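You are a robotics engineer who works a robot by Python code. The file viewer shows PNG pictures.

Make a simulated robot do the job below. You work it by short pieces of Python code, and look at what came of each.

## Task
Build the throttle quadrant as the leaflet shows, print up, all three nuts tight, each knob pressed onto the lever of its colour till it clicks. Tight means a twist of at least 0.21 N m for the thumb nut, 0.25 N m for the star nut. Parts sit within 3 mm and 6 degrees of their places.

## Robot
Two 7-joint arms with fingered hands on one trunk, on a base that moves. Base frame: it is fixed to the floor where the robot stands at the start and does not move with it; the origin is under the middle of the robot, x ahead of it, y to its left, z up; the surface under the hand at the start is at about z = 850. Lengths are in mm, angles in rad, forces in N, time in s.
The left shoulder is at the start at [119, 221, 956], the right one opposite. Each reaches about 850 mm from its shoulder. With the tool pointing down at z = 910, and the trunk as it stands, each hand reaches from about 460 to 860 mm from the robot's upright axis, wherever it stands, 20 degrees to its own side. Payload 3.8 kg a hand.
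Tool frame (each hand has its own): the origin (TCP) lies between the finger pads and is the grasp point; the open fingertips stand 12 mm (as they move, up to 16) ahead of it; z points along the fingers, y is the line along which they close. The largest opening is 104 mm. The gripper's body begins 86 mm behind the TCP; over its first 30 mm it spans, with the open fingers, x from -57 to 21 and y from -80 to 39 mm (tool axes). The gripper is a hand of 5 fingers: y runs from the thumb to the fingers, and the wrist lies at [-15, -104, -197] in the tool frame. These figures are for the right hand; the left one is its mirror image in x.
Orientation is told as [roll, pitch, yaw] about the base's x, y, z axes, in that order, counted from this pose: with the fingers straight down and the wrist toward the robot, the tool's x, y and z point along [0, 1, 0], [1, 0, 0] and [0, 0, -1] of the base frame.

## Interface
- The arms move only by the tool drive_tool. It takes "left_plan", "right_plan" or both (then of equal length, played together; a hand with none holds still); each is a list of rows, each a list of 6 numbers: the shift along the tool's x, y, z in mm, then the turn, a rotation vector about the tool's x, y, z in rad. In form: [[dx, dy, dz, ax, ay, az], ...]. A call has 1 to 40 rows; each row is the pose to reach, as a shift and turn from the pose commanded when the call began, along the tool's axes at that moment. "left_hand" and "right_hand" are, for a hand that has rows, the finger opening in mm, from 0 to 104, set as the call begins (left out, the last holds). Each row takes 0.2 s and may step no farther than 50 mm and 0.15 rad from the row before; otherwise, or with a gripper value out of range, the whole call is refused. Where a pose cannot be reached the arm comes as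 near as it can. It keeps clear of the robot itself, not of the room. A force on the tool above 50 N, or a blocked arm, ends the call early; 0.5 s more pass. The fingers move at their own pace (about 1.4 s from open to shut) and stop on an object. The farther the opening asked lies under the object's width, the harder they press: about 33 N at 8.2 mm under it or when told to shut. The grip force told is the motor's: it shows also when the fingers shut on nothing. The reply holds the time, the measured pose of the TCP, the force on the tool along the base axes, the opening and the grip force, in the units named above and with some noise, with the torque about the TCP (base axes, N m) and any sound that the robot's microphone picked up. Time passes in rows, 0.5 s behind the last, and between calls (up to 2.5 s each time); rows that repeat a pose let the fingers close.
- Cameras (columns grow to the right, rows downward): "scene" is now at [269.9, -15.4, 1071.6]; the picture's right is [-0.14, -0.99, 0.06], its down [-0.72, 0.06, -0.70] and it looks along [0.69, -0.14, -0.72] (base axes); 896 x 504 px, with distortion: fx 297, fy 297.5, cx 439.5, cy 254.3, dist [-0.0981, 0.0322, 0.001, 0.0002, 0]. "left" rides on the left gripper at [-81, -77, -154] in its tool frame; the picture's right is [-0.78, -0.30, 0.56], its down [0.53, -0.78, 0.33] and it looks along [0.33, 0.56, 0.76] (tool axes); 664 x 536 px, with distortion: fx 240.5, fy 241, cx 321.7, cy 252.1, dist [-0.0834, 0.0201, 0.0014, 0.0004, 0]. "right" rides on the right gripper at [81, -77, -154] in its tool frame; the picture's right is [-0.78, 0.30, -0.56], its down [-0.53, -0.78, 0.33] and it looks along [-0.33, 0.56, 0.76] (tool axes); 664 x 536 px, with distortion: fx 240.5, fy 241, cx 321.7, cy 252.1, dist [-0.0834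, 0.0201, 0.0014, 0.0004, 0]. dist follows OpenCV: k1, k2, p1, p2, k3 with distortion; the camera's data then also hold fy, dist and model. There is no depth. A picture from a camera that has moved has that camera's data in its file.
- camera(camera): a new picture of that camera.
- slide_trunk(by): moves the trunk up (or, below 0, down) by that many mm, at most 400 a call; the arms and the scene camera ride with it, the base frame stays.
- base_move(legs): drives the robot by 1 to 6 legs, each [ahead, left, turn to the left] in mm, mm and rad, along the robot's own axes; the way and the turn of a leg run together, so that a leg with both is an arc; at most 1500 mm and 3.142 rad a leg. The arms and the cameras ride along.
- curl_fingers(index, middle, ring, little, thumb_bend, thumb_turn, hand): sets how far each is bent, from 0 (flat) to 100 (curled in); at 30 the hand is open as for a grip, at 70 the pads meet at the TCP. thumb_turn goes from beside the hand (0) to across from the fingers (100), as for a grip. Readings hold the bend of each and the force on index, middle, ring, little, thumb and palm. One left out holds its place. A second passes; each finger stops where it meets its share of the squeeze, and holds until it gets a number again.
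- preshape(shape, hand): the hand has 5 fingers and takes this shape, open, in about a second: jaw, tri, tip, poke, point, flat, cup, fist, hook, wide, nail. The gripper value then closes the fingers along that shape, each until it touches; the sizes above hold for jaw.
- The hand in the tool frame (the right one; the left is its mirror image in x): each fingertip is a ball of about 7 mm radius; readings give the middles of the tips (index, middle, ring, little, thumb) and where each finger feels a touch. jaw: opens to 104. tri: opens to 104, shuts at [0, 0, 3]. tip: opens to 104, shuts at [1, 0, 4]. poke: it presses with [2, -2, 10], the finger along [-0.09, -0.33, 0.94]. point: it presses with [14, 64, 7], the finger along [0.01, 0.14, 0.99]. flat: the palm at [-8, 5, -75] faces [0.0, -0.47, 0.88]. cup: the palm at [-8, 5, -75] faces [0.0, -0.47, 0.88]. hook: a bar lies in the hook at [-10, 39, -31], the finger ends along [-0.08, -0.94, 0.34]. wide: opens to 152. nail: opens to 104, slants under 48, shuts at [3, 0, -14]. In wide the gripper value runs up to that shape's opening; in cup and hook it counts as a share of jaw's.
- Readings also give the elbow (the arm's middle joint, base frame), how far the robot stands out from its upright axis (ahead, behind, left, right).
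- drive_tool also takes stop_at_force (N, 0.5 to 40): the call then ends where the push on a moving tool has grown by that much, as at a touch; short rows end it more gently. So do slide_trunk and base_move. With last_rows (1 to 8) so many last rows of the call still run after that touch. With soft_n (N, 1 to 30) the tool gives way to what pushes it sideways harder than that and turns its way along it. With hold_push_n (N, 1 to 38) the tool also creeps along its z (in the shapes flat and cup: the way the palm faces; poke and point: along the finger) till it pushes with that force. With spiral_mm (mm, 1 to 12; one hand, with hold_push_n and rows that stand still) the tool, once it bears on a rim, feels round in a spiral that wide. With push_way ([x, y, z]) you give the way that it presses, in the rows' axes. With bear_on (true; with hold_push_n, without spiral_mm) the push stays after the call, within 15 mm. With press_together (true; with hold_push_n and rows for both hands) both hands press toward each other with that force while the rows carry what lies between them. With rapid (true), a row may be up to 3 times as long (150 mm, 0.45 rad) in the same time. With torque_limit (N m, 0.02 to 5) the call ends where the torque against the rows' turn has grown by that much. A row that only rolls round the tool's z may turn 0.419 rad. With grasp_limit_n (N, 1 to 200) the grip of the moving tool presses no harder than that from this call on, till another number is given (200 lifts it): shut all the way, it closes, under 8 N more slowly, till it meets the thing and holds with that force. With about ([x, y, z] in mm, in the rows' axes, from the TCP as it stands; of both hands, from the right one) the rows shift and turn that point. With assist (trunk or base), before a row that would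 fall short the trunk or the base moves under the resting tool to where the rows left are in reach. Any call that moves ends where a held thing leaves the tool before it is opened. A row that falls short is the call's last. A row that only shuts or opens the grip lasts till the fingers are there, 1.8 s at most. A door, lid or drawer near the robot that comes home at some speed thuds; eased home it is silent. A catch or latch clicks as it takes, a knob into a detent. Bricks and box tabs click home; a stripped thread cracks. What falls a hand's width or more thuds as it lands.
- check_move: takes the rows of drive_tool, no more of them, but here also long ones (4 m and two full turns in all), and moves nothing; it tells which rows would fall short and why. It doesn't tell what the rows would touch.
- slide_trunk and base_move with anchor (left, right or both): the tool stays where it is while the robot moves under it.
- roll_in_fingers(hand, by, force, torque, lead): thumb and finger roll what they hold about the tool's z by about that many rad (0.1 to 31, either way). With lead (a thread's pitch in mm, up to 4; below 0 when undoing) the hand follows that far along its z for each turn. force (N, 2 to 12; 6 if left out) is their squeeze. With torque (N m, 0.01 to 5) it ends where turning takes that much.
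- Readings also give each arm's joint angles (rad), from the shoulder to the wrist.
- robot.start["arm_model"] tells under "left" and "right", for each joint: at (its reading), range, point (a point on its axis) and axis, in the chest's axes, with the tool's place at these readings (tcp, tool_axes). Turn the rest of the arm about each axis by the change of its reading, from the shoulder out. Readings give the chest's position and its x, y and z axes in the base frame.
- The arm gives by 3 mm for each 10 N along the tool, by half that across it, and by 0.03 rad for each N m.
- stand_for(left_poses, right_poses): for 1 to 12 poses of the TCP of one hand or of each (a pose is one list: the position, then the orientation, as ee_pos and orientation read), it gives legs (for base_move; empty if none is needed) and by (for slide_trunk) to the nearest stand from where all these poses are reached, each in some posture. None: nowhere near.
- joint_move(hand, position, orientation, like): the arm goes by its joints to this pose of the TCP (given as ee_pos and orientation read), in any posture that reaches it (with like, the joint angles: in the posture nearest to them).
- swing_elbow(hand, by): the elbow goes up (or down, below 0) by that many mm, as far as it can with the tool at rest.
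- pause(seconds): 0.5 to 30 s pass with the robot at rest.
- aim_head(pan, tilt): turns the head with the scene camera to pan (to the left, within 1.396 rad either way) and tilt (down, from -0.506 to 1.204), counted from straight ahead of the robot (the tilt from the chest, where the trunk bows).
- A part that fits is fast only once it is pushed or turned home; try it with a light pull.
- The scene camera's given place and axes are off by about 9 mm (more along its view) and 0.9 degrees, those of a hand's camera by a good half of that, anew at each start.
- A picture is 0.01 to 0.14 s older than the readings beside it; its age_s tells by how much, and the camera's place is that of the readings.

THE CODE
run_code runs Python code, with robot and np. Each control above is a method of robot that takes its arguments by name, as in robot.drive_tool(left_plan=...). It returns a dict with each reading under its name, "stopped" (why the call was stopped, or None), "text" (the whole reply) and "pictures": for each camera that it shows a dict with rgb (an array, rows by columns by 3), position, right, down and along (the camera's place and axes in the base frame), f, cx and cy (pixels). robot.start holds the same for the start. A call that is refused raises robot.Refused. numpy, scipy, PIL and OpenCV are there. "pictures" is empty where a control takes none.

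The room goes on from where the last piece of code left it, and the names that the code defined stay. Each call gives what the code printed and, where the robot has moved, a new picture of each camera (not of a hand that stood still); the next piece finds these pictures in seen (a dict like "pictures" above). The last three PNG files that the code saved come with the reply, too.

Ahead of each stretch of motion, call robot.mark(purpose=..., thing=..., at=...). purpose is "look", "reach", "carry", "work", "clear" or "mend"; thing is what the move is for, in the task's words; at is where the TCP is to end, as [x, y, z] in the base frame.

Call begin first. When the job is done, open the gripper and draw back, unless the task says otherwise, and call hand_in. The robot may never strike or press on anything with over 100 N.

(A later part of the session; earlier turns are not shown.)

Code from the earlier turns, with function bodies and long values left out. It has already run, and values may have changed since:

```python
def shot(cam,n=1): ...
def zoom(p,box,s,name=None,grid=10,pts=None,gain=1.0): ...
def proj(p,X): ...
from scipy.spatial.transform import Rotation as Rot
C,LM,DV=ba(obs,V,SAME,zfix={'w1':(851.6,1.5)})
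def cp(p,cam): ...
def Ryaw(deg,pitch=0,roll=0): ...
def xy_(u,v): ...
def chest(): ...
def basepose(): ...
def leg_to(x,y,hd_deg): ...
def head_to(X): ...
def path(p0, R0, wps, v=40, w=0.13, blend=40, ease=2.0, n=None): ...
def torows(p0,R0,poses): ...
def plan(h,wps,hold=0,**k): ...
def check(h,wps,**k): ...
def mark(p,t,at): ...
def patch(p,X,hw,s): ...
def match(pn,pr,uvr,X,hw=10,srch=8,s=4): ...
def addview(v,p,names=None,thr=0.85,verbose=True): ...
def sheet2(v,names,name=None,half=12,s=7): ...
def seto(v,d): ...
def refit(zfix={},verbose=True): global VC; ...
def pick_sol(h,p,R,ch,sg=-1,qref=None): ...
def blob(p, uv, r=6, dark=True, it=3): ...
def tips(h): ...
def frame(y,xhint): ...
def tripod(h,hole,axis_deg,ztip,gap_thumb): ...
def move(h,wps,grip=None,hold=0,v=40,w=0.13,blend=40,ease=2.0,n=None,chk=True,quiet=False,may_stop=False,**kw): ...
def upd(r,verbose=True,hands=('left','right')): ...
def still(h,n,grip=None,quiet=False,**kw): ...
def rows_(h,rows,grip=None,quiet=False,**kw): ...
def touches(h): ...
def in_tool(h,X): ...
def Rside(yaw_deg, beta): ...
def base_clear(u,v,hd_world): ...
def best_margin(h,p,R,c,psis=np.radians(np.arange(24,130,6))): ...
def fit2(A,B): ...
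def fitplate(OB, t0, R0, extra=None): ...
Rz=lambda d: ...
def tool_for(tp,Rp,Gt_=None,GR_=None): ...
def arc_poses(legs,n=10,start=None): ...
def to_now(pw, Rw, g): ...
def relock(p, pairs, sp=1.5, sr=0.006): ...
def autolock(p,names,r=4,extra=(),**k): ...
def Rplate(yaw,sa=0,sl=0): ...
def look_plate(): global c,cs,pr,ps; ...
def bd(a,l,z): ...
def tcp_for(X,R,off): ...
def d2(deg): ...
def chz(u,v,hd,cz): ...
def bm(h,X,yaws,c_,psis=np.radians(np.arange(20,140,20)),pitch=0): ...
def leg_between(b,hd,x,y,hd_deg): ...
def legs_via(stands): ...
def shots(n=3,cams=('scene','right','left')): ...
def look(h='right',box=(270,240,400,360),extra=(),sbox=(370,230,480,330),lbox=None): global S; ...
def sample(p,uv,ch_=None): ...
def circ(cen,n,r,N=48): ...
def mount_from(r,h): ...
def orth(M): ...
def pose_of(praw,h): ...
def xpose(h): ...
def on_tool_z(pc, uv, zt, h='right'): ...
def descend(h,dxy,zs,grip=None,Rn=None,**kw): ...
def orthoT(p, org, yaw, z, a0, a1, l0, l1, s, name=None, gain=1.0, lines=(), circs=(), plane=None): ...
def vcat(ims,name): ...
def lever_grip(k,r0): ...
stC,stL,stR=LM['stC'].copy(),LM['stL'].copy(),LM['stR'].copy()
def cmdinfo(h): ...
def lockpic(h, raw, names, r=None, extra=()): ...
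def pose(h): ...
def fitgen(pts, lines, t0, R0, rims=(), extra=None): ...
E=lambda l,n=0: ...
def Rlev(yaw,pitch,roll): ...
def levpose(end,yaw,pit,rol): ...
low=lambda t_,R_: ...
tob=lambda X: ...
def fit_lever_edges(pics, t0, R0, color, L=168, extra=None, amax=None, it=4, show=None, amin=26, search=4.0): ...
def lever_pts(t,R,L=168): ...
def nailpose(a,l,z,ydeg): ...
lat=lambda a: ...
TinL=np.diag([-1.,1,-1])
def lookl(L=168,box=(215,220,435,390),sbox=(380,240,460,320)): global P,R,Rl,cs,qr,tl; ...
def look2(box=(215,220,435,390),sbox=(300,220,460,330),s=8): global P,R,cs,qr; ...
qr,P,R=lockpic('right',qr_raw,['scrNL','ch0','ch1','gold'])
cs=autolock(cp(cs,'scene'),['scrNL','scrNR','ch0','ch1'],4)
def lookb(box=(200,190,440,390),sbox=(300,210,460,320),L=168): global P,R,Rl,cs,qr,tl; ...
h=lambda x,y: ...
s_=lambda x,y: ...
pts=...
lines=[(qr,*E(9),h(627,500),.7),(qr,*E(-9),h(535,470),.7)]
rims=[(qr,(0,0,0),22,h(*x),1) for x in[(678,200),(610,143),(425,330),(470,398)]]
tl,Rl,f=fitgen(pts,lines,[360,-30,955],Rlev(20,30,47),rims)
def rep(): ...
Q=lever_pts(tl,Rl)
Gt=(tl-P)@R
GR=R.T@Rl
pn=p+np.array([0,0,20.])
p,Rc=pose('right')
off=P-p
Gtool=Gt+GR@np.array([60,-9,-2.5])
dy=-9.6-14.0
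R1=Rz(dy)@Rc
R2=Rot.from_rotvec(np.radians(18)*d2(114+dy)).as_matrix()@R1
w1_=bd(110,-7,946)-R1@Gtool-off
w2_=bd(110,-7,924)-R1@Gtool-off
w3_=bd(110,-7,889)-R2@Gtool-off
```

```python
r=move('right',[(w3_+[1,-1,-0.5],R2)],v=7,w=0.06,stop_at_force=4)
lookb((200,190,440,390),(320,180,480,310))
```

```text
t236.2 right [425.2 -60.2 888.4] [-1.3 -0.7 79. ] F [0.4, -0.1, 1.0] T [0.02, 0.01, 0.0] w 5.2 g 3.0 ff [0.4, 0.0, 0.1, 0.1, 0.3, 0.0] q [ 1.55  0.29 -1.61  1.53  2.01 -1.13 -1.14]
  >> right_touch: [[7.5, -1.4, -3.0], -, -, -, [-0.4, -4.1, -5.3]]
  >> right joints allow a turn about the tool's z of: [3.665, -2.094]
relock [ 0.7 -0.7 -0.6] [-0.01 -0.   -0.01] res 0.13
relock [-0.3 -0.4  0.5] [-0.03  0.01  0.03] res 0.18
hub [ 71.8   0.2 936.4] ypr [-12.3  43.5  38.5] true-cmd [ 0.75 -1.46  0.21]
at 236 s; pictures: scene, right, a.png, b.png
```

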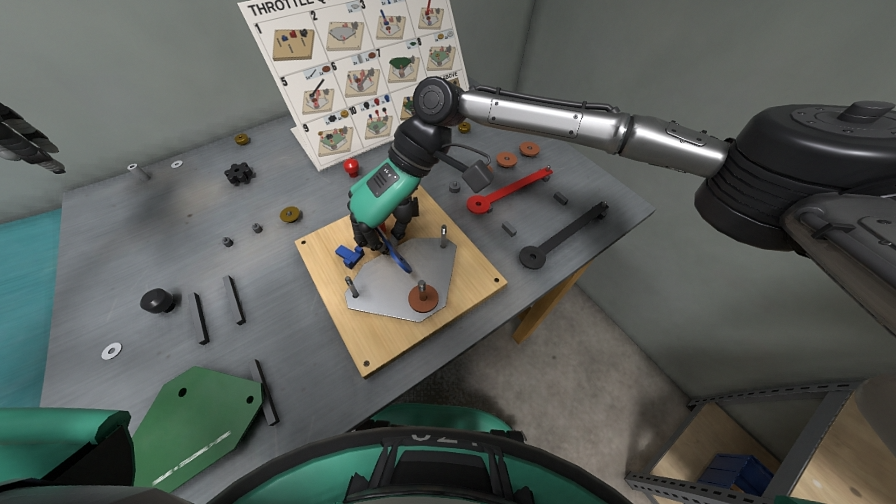

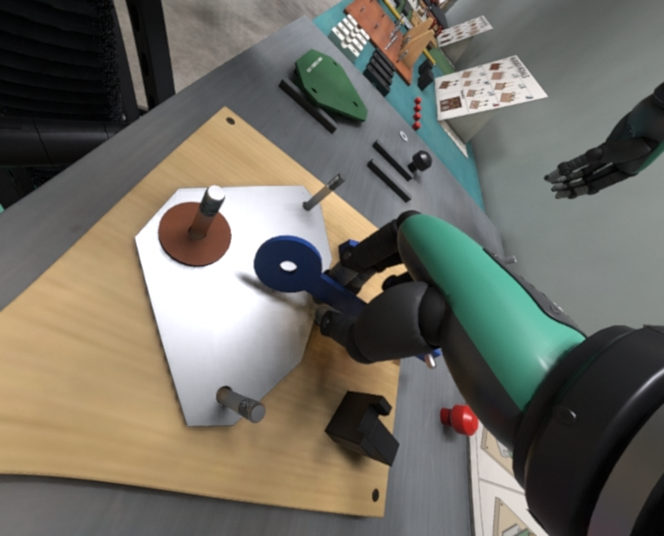

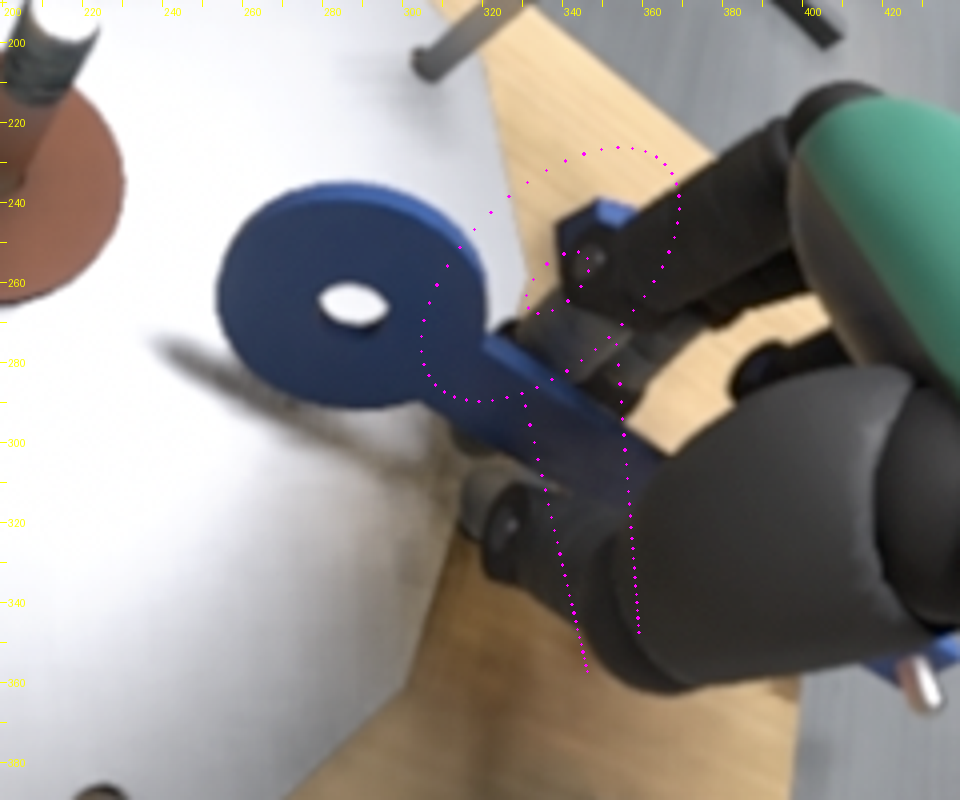

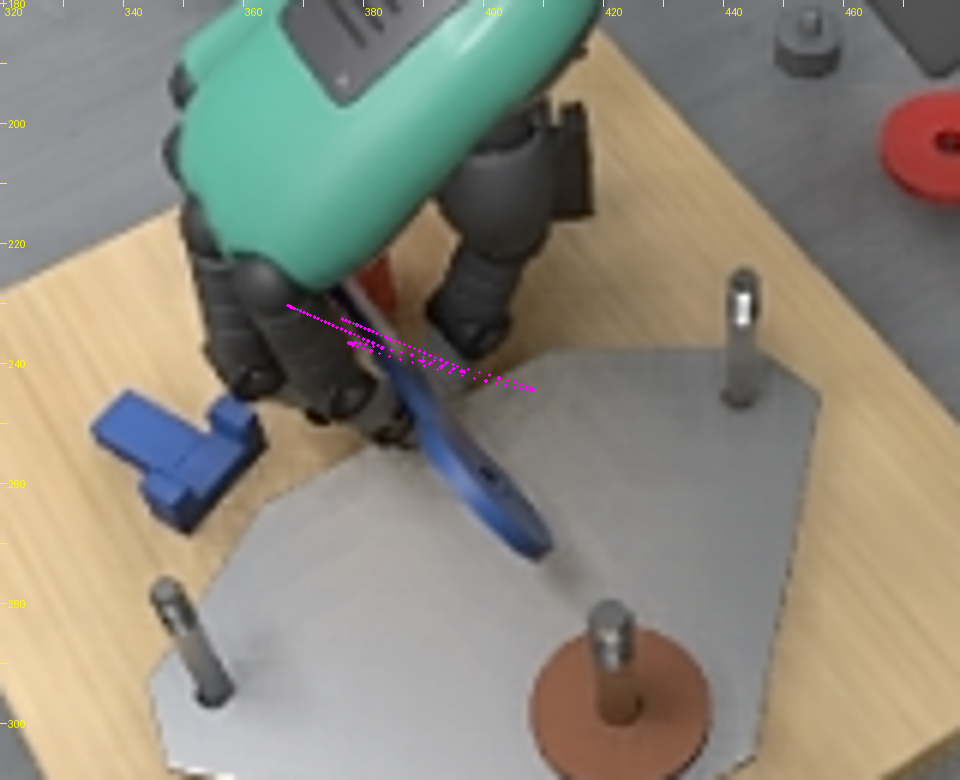

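```python
h=lambda x,y:np.array([200+x/4,190+y/4]); s_=lambda x,y:np.array([320+x/6,180+y/6])
pts=[(qr,(0,0,0),h(354,309),1),(cs,(0,0,0),s_(489,471),1),(qr,(20.1,9,0),h(485,348),.7),(qr,(20.1,-9,0),h(420,400),.7),(qr,(160,0,0),h(912,662),.7),(qr,(160,0,12),h(930,700),.5)]
lines=[(qr,*E(9),h(640,455),.7),(qr,*E(-9),h(530,470),.7)]
rims=[(qr,(0,0,0),22,h(*x),1) for x in[(217,300),(350,197),(350,408),(483,300)]]
tl,Rl,f=fitgen(pts,lines,bd(50,0,900),Rlev(-10,0,60),rims)
print(tob(tl),Rot.from_matrix(Rl).as_euler('ZYX',degrees=True),f.round(1)); rep()
```

```text
[ 57.95  -2.1  902.64] [-9.34  2.16 67.82] [-0.1  0.9  0.4  1.   0.1 -0.6 -0.7  0.1 -0.1 -0.3 -0.3  1.3  1.3  0.1 -0.3  0.4  0.3 -1.2]
0 [array([ 58.2,   1.3, 911. ]), array([ 57.7,  -5.5, 894.3]), array([ 57.6,  -0.9, 892.4])]
60 [array([118.2,   1.6, 908.7]), array([117.6,  -5.2, 892. ]), array([117.5,  -0.6, 890.2])]
100 [array([158.2,   1.8, 907.2]), array([157.6,  -5. , 890.5]), array([157.5,  -0.4, 888.7])]
130 [array([188.2,   1.9, 906.1]), array([187.6,  -4.9, 889.4]), array([187.5,  -0.2, 887.5])]
168 [array([226.1,   2.1, 904.6]), array([225.5,  -4.7, 888. ]), array([225.4,  -0.1, 886.1])]
tips [array([ 94.6,   1.5, 885.2]), array([110.4,   4.9, 885.5]), array([124.6,  -8.9, 949.1]), array([135.8, -10.6, 955.1]), array([101.3, -11.4, 886.1])]
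in tool [array([44.9, -1.2, -6.2]), array([ 44.1,   5.8, -22.7]), array([-5. ,  0.2, -3.2]), array([ -5.8,   7.2, -19.7]), array([-15. ,   0.4,  -2.6]), array([-15.8,   7.5, -19.1]), array([-24.9,   0.7,  -2. ]), array([-25.7,   7.7, -18.5])]
at 236 s; pictures: none, as the robot has not moved
```

```python
r=still('right',4,grip=50)
lookb((200,190,440,390),(320,180,480,310))
```

```text
t238.1 right [425.2 -60.4 888.3] [-1.3 -0.7 79. ] F [-1.3, -0.6, -0.9] T [-0.02, -0.03, 0.05] w 49.7 g 0.0 ff [0.0, 1.5, 0.0, 0.0, 0.0, 0.0] q [ 1.55  0.29 -1.61  1.53  2.01 -1.13 -1.14]
  >> left_mean force: [0.14, -0.03, -0.12]
  >> right_mean force: [-0.12, -0.19, 0.0]
  >> right_touch: [-, [-14.4, 39.6, 1.8], -, -, -]
  >> right joints allow a turn about the tool's z of: [3.665, -2.094]
relock [ 0.9 -0.6 -0.5] [-0.01 -0.   -0.02] res 0.32
relock [-0.4 -0.5  0.5] [-0.02  0.01  0.04] res 0.13
hub [ 71.9   0.2 936.3] ypr [-12.3  43.5  38.5] true-cmd [ 0.9  -1.54  0.18]
at 238 s; pictures: scene, right, a.png, b.png
```

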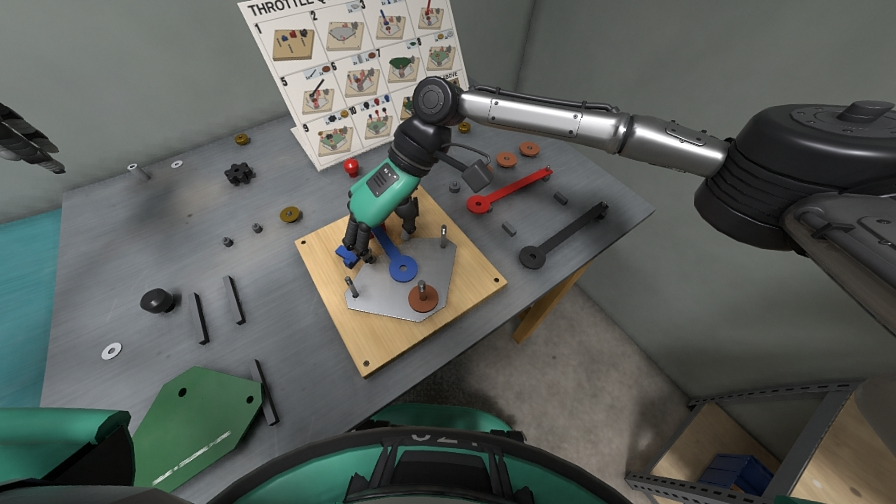

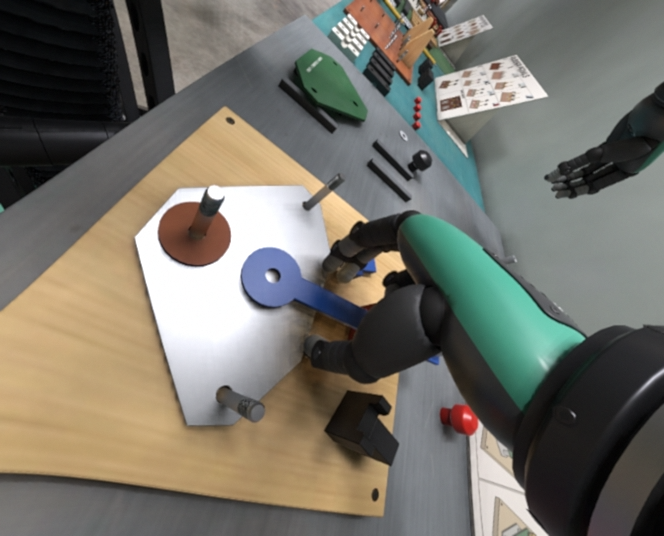

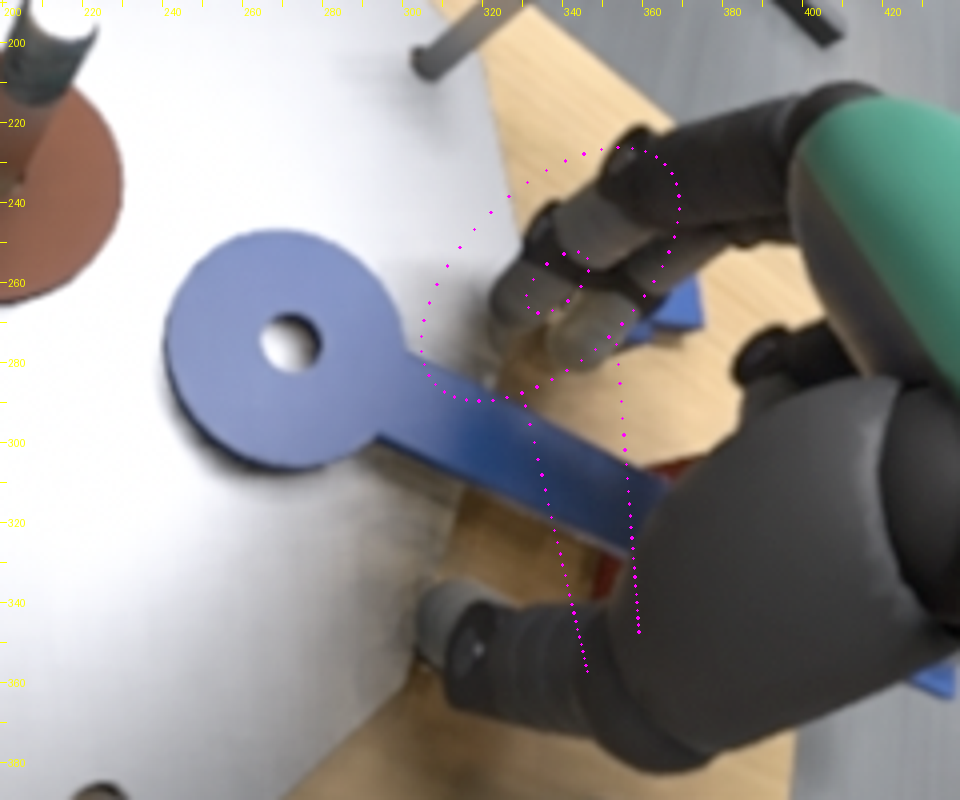

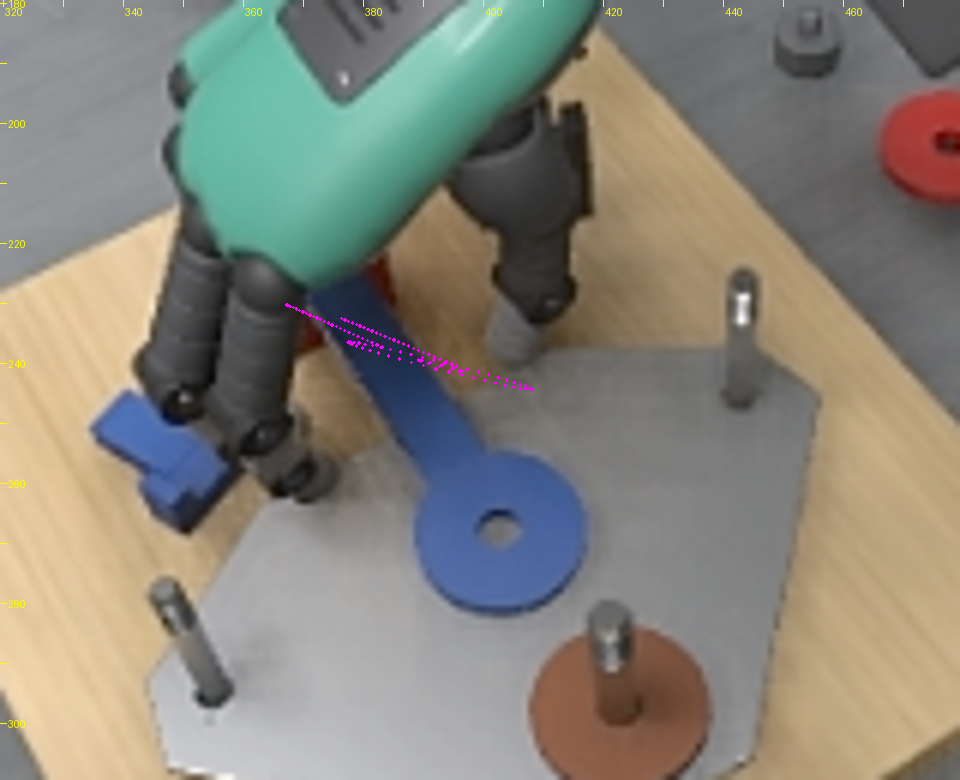

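```python
pts=[(qr,(0,0,0),h(290,343),1),(cs,(0,0,0),s_(498,528),1),(qr,(20.1,9,0),h(408,350),.7),(qr,(20.1,-9,0),h(382,432),.7),(cs,(20.1,-9,0),s_(487,450),.7),(qr,(168,-9,0),h(953,697),.4)]
lines=[(qr,*E(9),h(640,468),.7),(qr,*E(-9),h(620,548),.7),(cs,*E(-9),s_(375,287),.7)]
rims=[(qr,(0,0,0),22,h(*x),1) for x in[(280,229),(168,330),(295,466),(380,275)]]+[(cs,(0,0,0),22,s_(*x),1) for x in[(586,520),(416,530),(530,455)]]
tl,Rl,f=fitgen(pts,lines,bd(50,0,882),Rlev(-10,-8,0),rims)
print(tob(tl),Rot.from_matrix(Rl).as_euler('ZYX',degrees=True),f.round(1)); rep()
print('hub low',tob(tl+Rl@[-22,0,-5]))
Q=lever_pts(tl,Rl)
zoom(qr,(220,220,450,380),4,'b.png',pts=proj(qr,Q)); zoom(cs,(340,200,460,310),8,'a.png',pts=proj(cs,Q))
print(TinL, cmdinfo('right')[2])
```

```text
[ 57.32  -1.6  880.93] [-8.73 -7.8   0.98] [ 0.6 -0.2  0.1 -0.6 -0.2 -0.3 -1.1  0.6  0.  -0.2 -0.1  0.1  0.6 -0.1 -0.1 -0.3 -0.5 -0.3  0.7  0.4 -1.  -0.5]
0 [array([ 57.2,   7.4, 881.1]), array([ 57.5, -10.6, 880.8]), array([ 58.2, -10.5, 875.8])]
60 [array([116.6,   8.3, 889.2]), array([116.9,  -9.7, 888.9]), array([117.6,  -9.6, 884. ])]
100 [array([156.2,   8.9, 894.7]), array([156.5,  -9.1, 894.3]), array([157.2,  -9. , 889.4])]
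130 [array([185.9,   9.4, 898.7]), array([186.3,  -8.6, 898.4]), array([186.9,  -8.5, 893.5])]
168 [array([223.6,  10. , 903.9]), array([223.9,  -8. , 903.6]), array([224.6,  -7.9, 898.6])]
tips [array([ 93.1,  31.2, 884.2]), array([112. ,  30.1, 884.8]), array([124.6,  -9.4, 945. ]), array([136.1, -11.7, 951. ]), array([100.8, -33.8, 884.7])]
in tool [array([45.1, -8.8,  8.7]), array([45.8,  9.2,  8.6]), array([-4.6, -6.8,  3.1]), array([-3.8, 11.2,  3. ]), array([-14.5,  -6.4,   2. ]), array([-13.8,  11.6,   1.9]), array([-24.4,  -6. ,   0.9]), array([-23.7,  12. ,   0.8])]
hub low [ 36.2   -1.84 872.99]
[[-1.  0.  0.]
 [ 0.  1.  0.]
 [ 0.  0. -1.]] [[  8.93  32.09   4.25]
 [ -9.36  31.85   3.75]
 [-24.96  -7.09 -56.27]
 [-35.94  -7.87 -62.27]
 [  0.3  -33.12   3.  ]]
at 238 s; pictures: b.png, a.png
```

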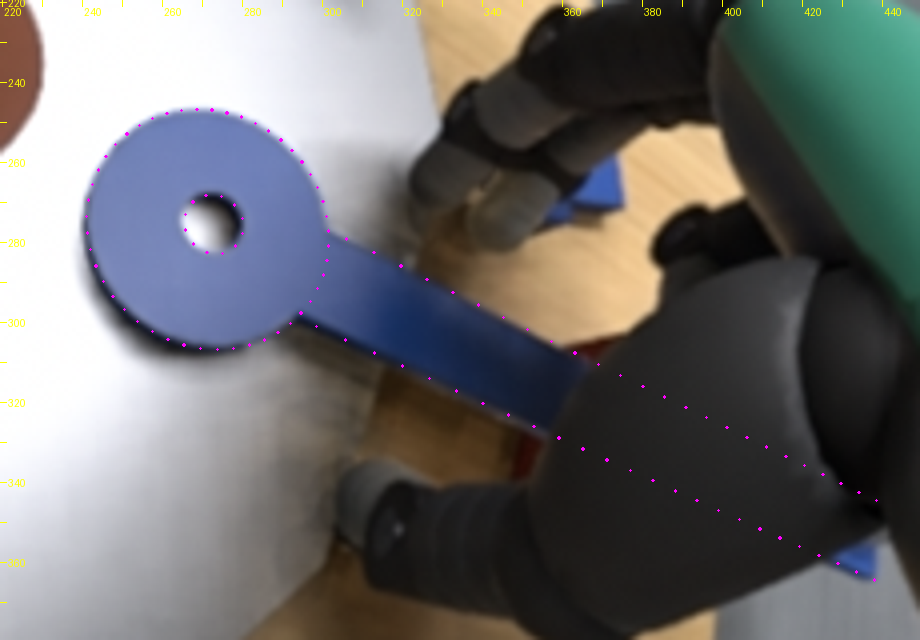

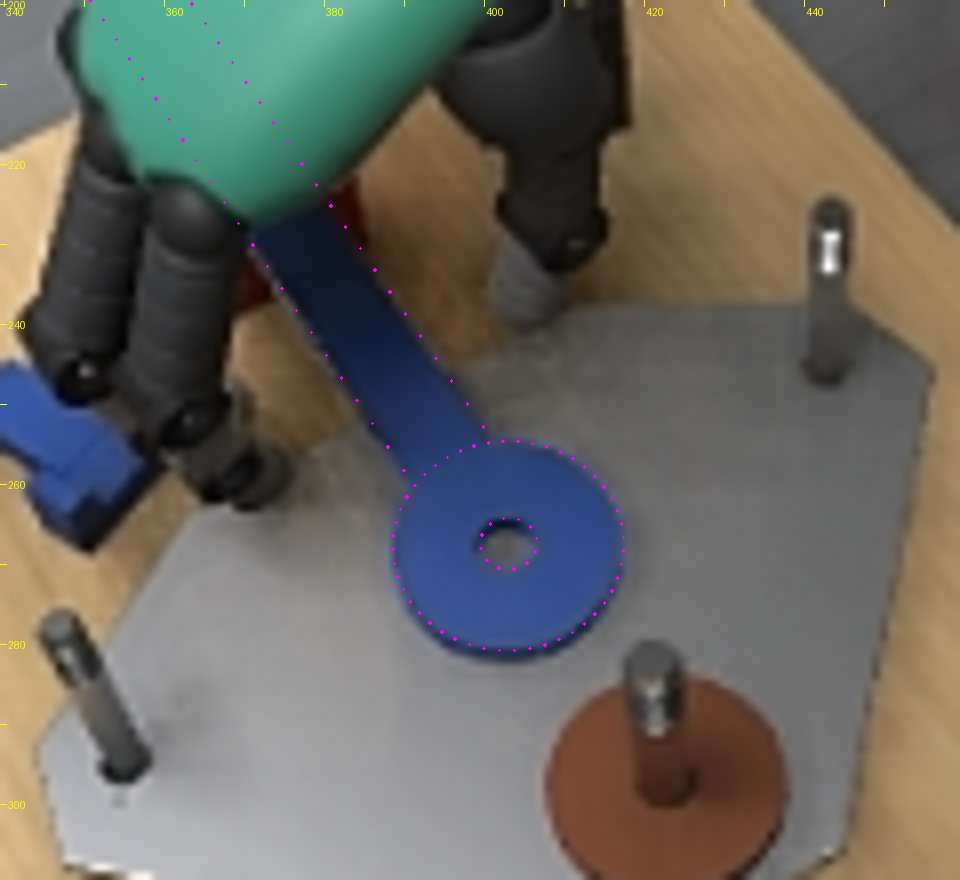

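```python
yl,pl,_=Rot.from_matrix(Rl).as_euler('ZYX',degrees=True); Rl0=Rlev(yl,pl,0.); tl0=tl.copy()
p,Rc=pose('right'); off=P-p; print(off, Rot.from_matrix(R@Rc.T).as_rotvec(degrees=True))
Rg=Rl0@TinL; pg=tl0+Rl0@np.array([62,0,0.])-Rg@np.array([0,-1.5,2.3])-off
mark('mend','blue lever',pg)
r=move('right',[(p+[0,-1,2],Rc),(pg,Rg)],grip=29,v=5,w=0.05,hold=1,blend=2)
rawr=shot('right',4); qr,P,R=lockpic('right',rawr,['scrNL','scrNR','ch0','ch1','gold'])
print('lever r62 in tool',(tl0+Rl0@np.array([62,0,0.])-P)@R, cmdinfo('right')[2][[0,1,4]], 'axes',Rot.from_matrix((R@TinL).T@Rl0).as_euler('ZYX',degrees=True))
zoom(qr,(220,220,450,380),4,'b.png',pts=proj(qr,lever_pts(tl0,Rl0)))
```

```text
[ 0.9  -1.54  0.18] [-0.1  -0.05  0.04]
t239.8 right [440.9 -60.1 891.7] [-7.8 -0.1 81.2] F [-0.2, 0.1, 0.5] T [0.0, 0.0, 0.01] w 29.2 g 0.2 ff [0.0, 0.0, 0.0, 0.1, 0.1, 0.1] q [ 1.55  0.29 -1.61  1.55  1.97 -1.06 -1.2 ]
  >> right joints allow a turn about the tool's z of: [0.698, -2.094]
relock [ 1.1 -1.  -0.3] [-0.   -0.01 -0.02] res 0.29
lever r62 in tool [-0.32 -2.04  1.78] [[  9.02  21.2    4.  ]
 [ -8.84  21.69   4.07]
 [  0.06 -22.     3.04]] axes [ 0.14  0.12 -0.01]
at 240 s; pictures: scene, right, b.png
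```

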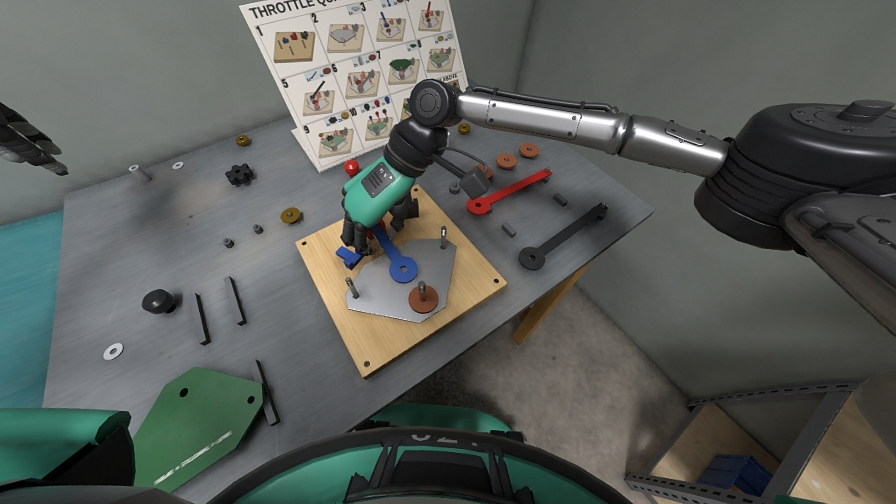

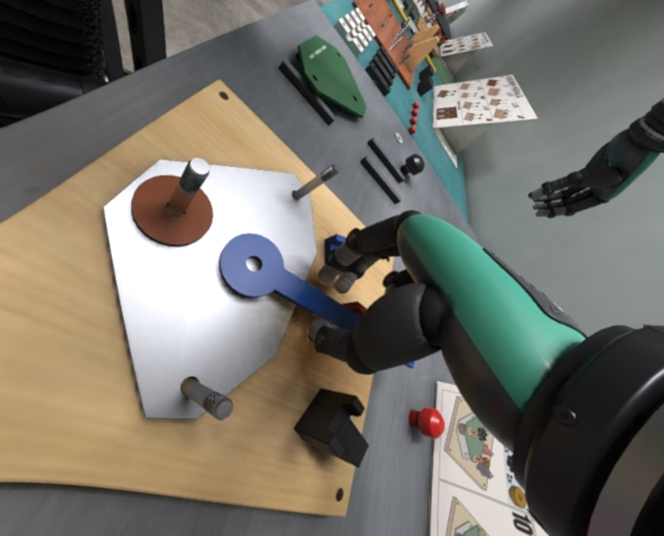

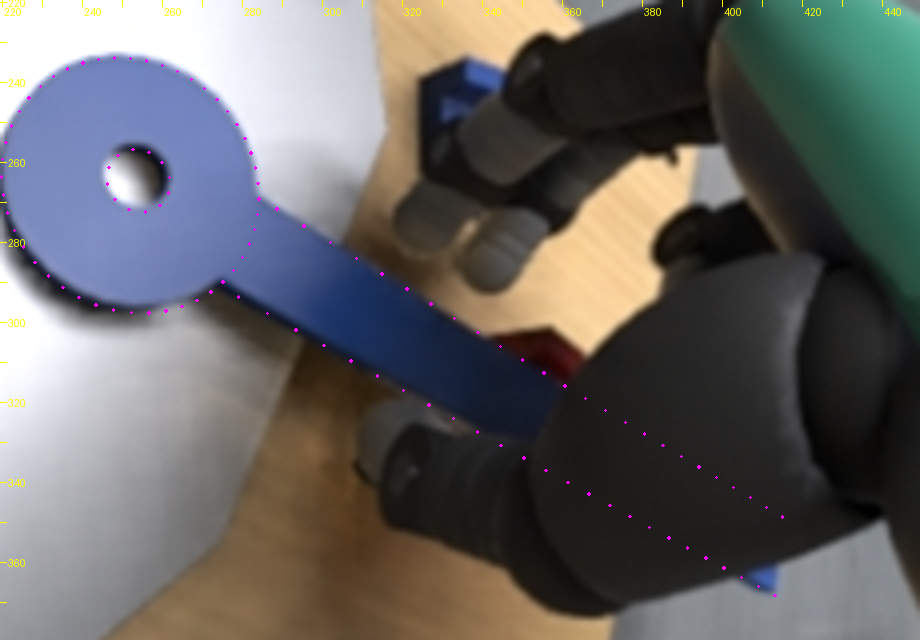

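```python
p,Rc=pose('right'); Rn=Rc@Rot.from_euler('x',-3,degrees=True).as_matrix(); c=np.array([0,0,3.3])
pn=p+Rc@c-Rn@c+Rc@np.array([0,-0.3,0])
r=rows_('right',torows(p,Rc,[(pn,Rn)]*7),grip=0,grasp_limit_n=5)
rawr=shot('right',4); qr,P,R=lockpic('right',rawr,['scrNL','scrNR','ch0','ch1','gold'])
print('lever r62 in tool',(tl0+Rl0@np.array([62,0,0.])-P)@R, cmdinfo('right')[2][[0,1,4]])
zoom(qr,(210,220,440,380),4,'b.png',pts=proj(qr,lever_pts(tl0,Rl0)))
```

```text
t241.5 right [440.8 -60.7 892.6] [-7.7 -2.9 81.6] F [-0.2, 0.1, 0.9] T [-0.02, -0.01, -0.01] w 13.9 g 5.1 ff [2.6, 1.9, 0.0, 0.1, 4.7, 0.1] q [ 1.52  0.3  -1.58  1.52  2.   -1.08 -1.25]
  >> left_mean force: [-0.13, 0.27, 0.05]
  >> right_mean force: [-0.11, -0.24, 0.43]
  >> right_touch: [[9.2, 6.1, 2.6], [-7.5, 6.8, 2.9], -, -, [0.1, -11.3, 3.6]]
  >> right joints allow a turn about the tool's z of: [0.698, -2.094]
relock [ 0.8 -0.6 -0.5] [-0.   -0.01 -0.  ] res 0.2
lever r62 in tool [ 0.01 -1.04  1.49] [[  8.96  13.03   4.22]
 [ -7.92  12.77   3.91]
 [  0.03 -16.81   2.7 ]]
at 242 s; pictures: scene, right, b.png
```

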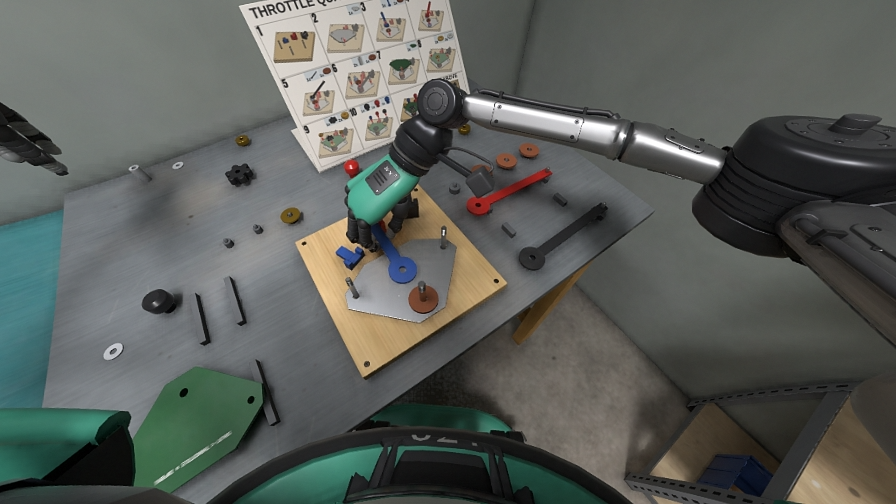

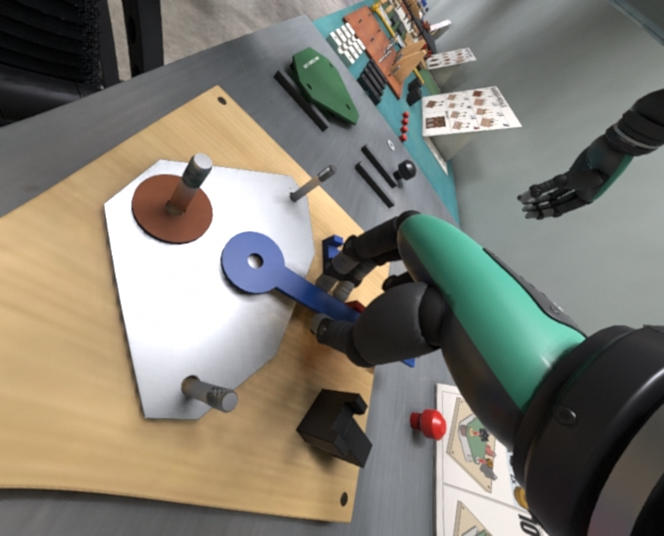

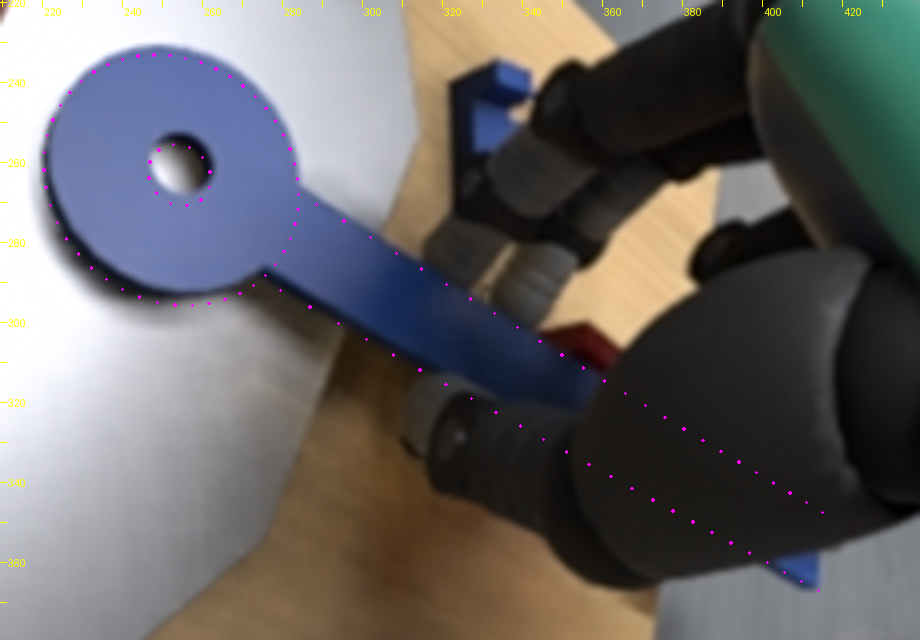

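```python
Gt=(tl0-P)@R; GR=R.T@Rl0; p,Rc=pose('right'); off=P-p
pn,Rn=tool_for(bd(45,0,925),Rlev(-6,0,0)); pn=pn-off
mark('carry','blue lever',pn)
r=move('right',[(p+[0,0,10],Rc),(pn,Rn)],v=9,w=0.05,blend=6)
lookb((200,200,440,380),(330,180,480,310))
```

```text
t243.2 right [429.3 -53.5 927.6] [-0.1 -2.8 83.5] F [0.5, 0.4, -1.3] T [-0.04, -0.01, 0.02] w 13.8 g 4.9 ff [2.4, 2.1, 0.0, 0.0, 4.5, 0.0] q [ 1.57  0.24 -1.54  1.46  2.09 -1.25 -1.19]
  >> right_touch: [[8.4, 7.2, 3.8], [-8.0, 7.1, 3.2], -, -, [-0.3, -10.9, 3.1]]
  >> right joints allow a turn about the tool's z of: [3.84, -1.92]
relock [ 0.8 -1.2 -0.9] [-0.01 -0.   -0.01] res 0.24
relock [-0.3 -0.5  0.2] [-0.01  0.    0.04] res 0.27
hub [ 45.5   0.6 925.6] ypr [-6.3 -0.1 -0.2] true-cmd [ 1.68 -1.25  0.13]
at 243 s; pictures: scene, right, a.png, b.png
```

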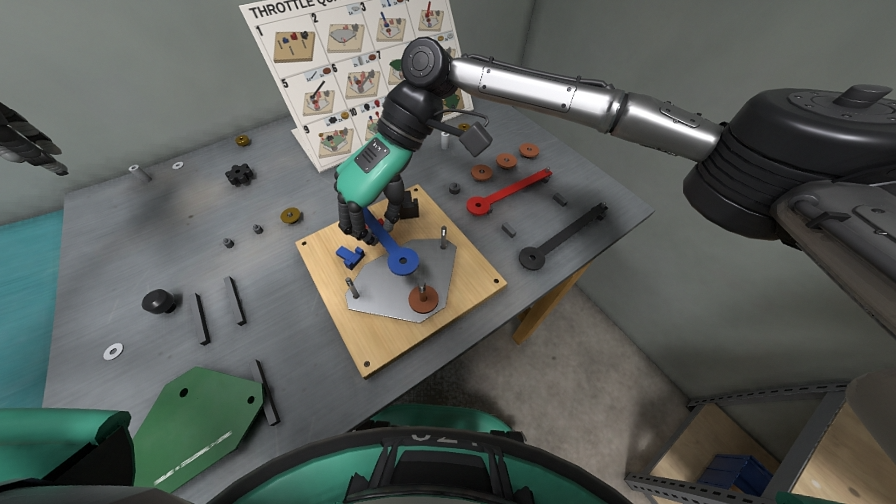

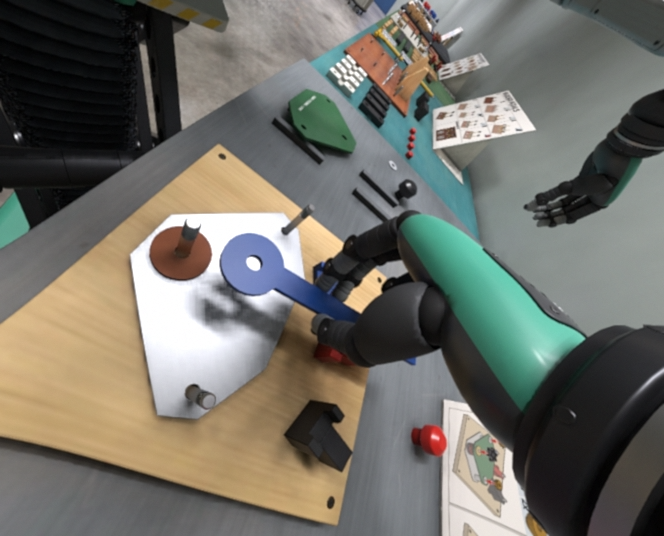

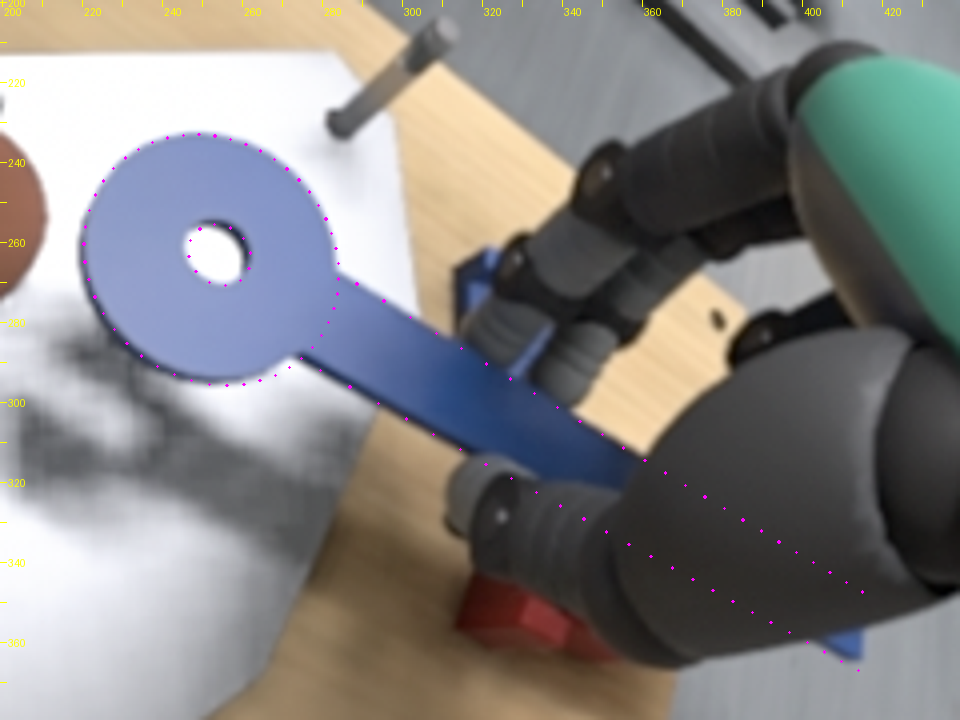

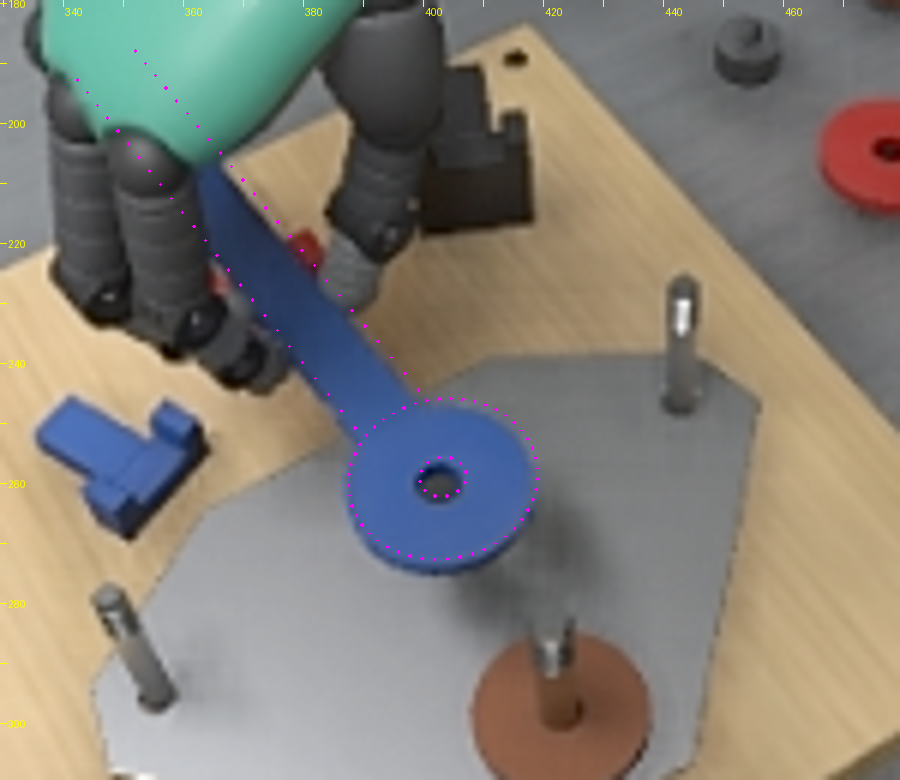

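```python
p,Rc=pose('right'); off=P-p
pn,Rn=tool_for(stC+[0,0,9.5],Rlev(14.35,0,0)); pn=pn-off
mark('carry','blue lever',pn)
r=move('right',[(p+[-3,3,14],Rc),(pn+[0,0,4],Rn),(pn,Rn)],v=12,w=0.06,blend=6)
lookb((200,210,430,385),(360,230,460,320))
zoom(qr,(210,220,300,305),10,'c.png',pts=proj(qr,np.r_[lever_pts(tl,Rl),circ(stC,np.array([0,0,1.]),4,12)]))
```

```text
t245.5 right [383.5 -24.1 937. ] [ -0.1  -3.1 104. ] F [-0.6, -0.9, 0.2] T [0.02, 0.0, 0.02] w 13.8 g 5.2 ff [2.4, 2.1, 0.0, 0.0, 4.5, 0.1] q [ 1.6   0.22 -1.55  1.55  2.16 -1.41 -1.39]
  >> right_touch: [[8.3, 6.7, 4.4], [-7.9, 7.7, 3.0], -, -, [0.2, -11.1, 3.7]]
  >> right joints allow a turn about the tool's z of: [3.84, -1.92]
relock [ 1.6 -2.2 -0.4] [-0.02 -0.01 -0.  ] res 0.15
relock [-0.3 -0.4  0.5] [-0.02  0.02  0.03] res 0.21
hub [  0.1  -0.8 935.5] ypr [14.2 -0.   0.2] true-cmd [ 1.59 -2.35  0.62]
at 246 s; pictures: scene, right, a.png, b.png, c.png
```

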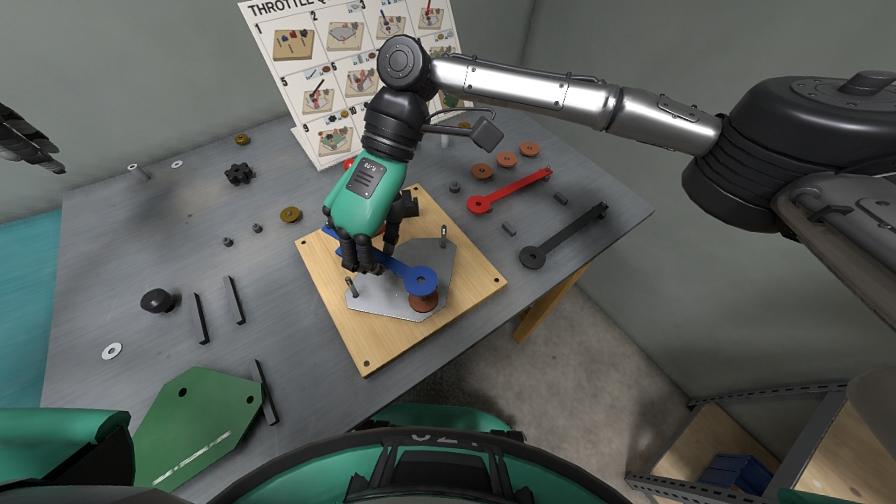

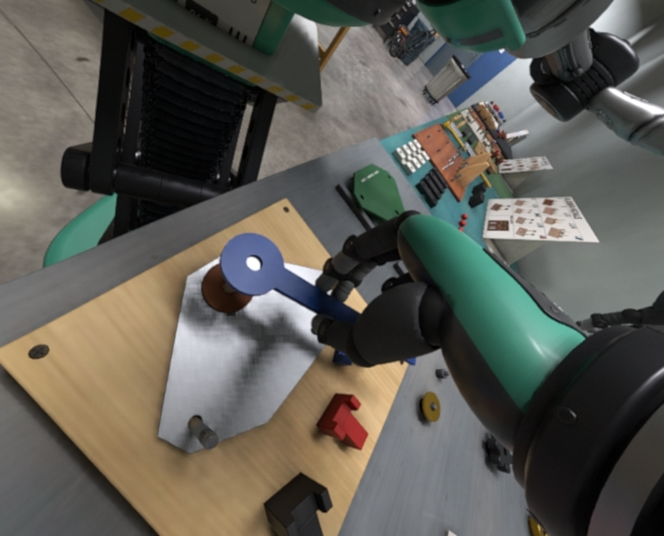

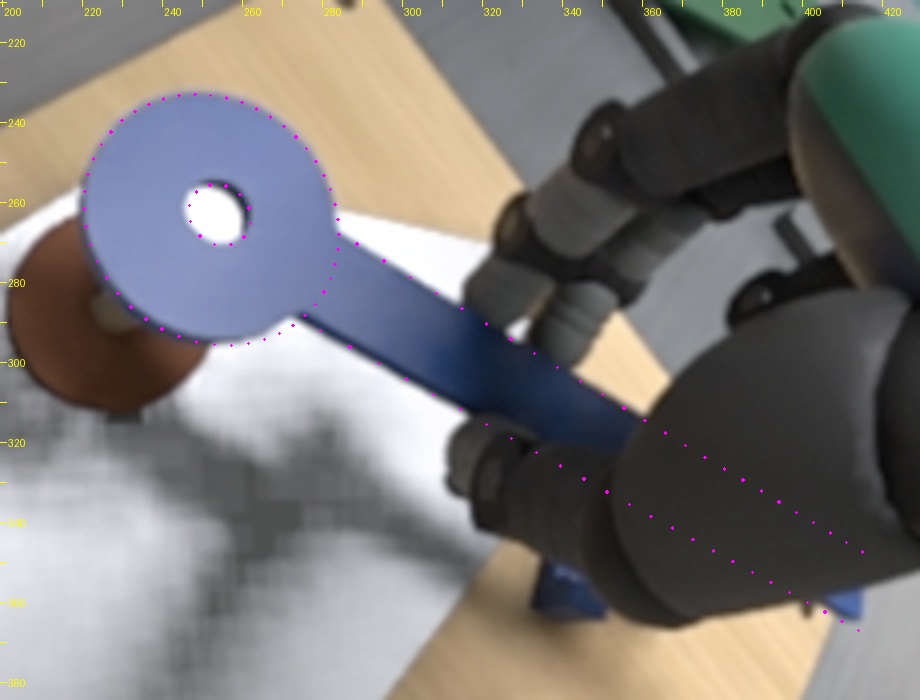

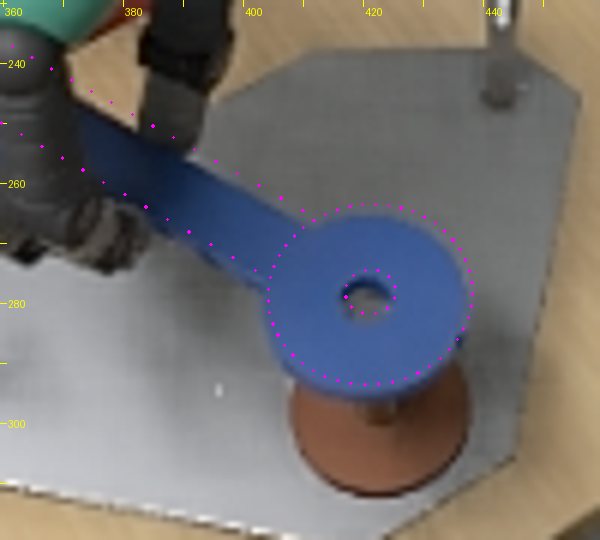

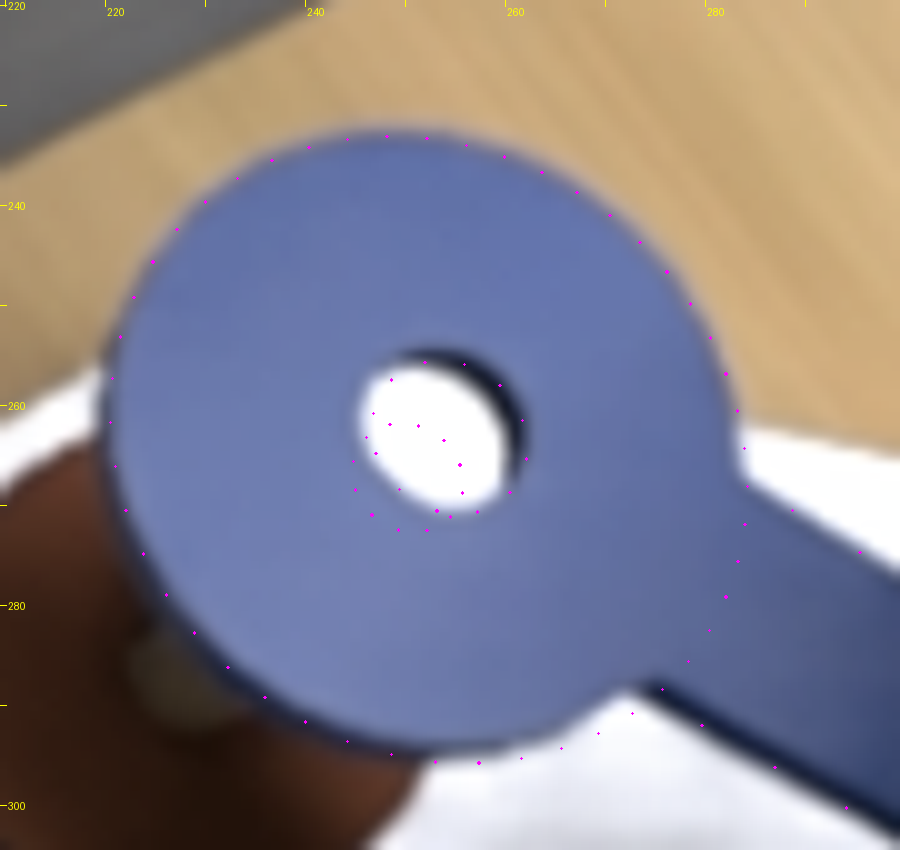

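```python
cs=autolock(cp(shot('scene',8),'scene'),['scrNL','scrNR','ch0','ch1'],4)
zoom(cs,(365,240,445,305),13,'a.png',gain=1.7)
zoom(cs,(315,215,355,250),20,'b.png',gain=1.7)
zoom(qr,(385,340,430,375),16,'c.png',gain=1.5)
```

```text
relock [-0.3 -0.4  0.5] [-0.02  0.02  0.03] res 0.2
at 246 s; pictures: a.png, b.png, c.png
```

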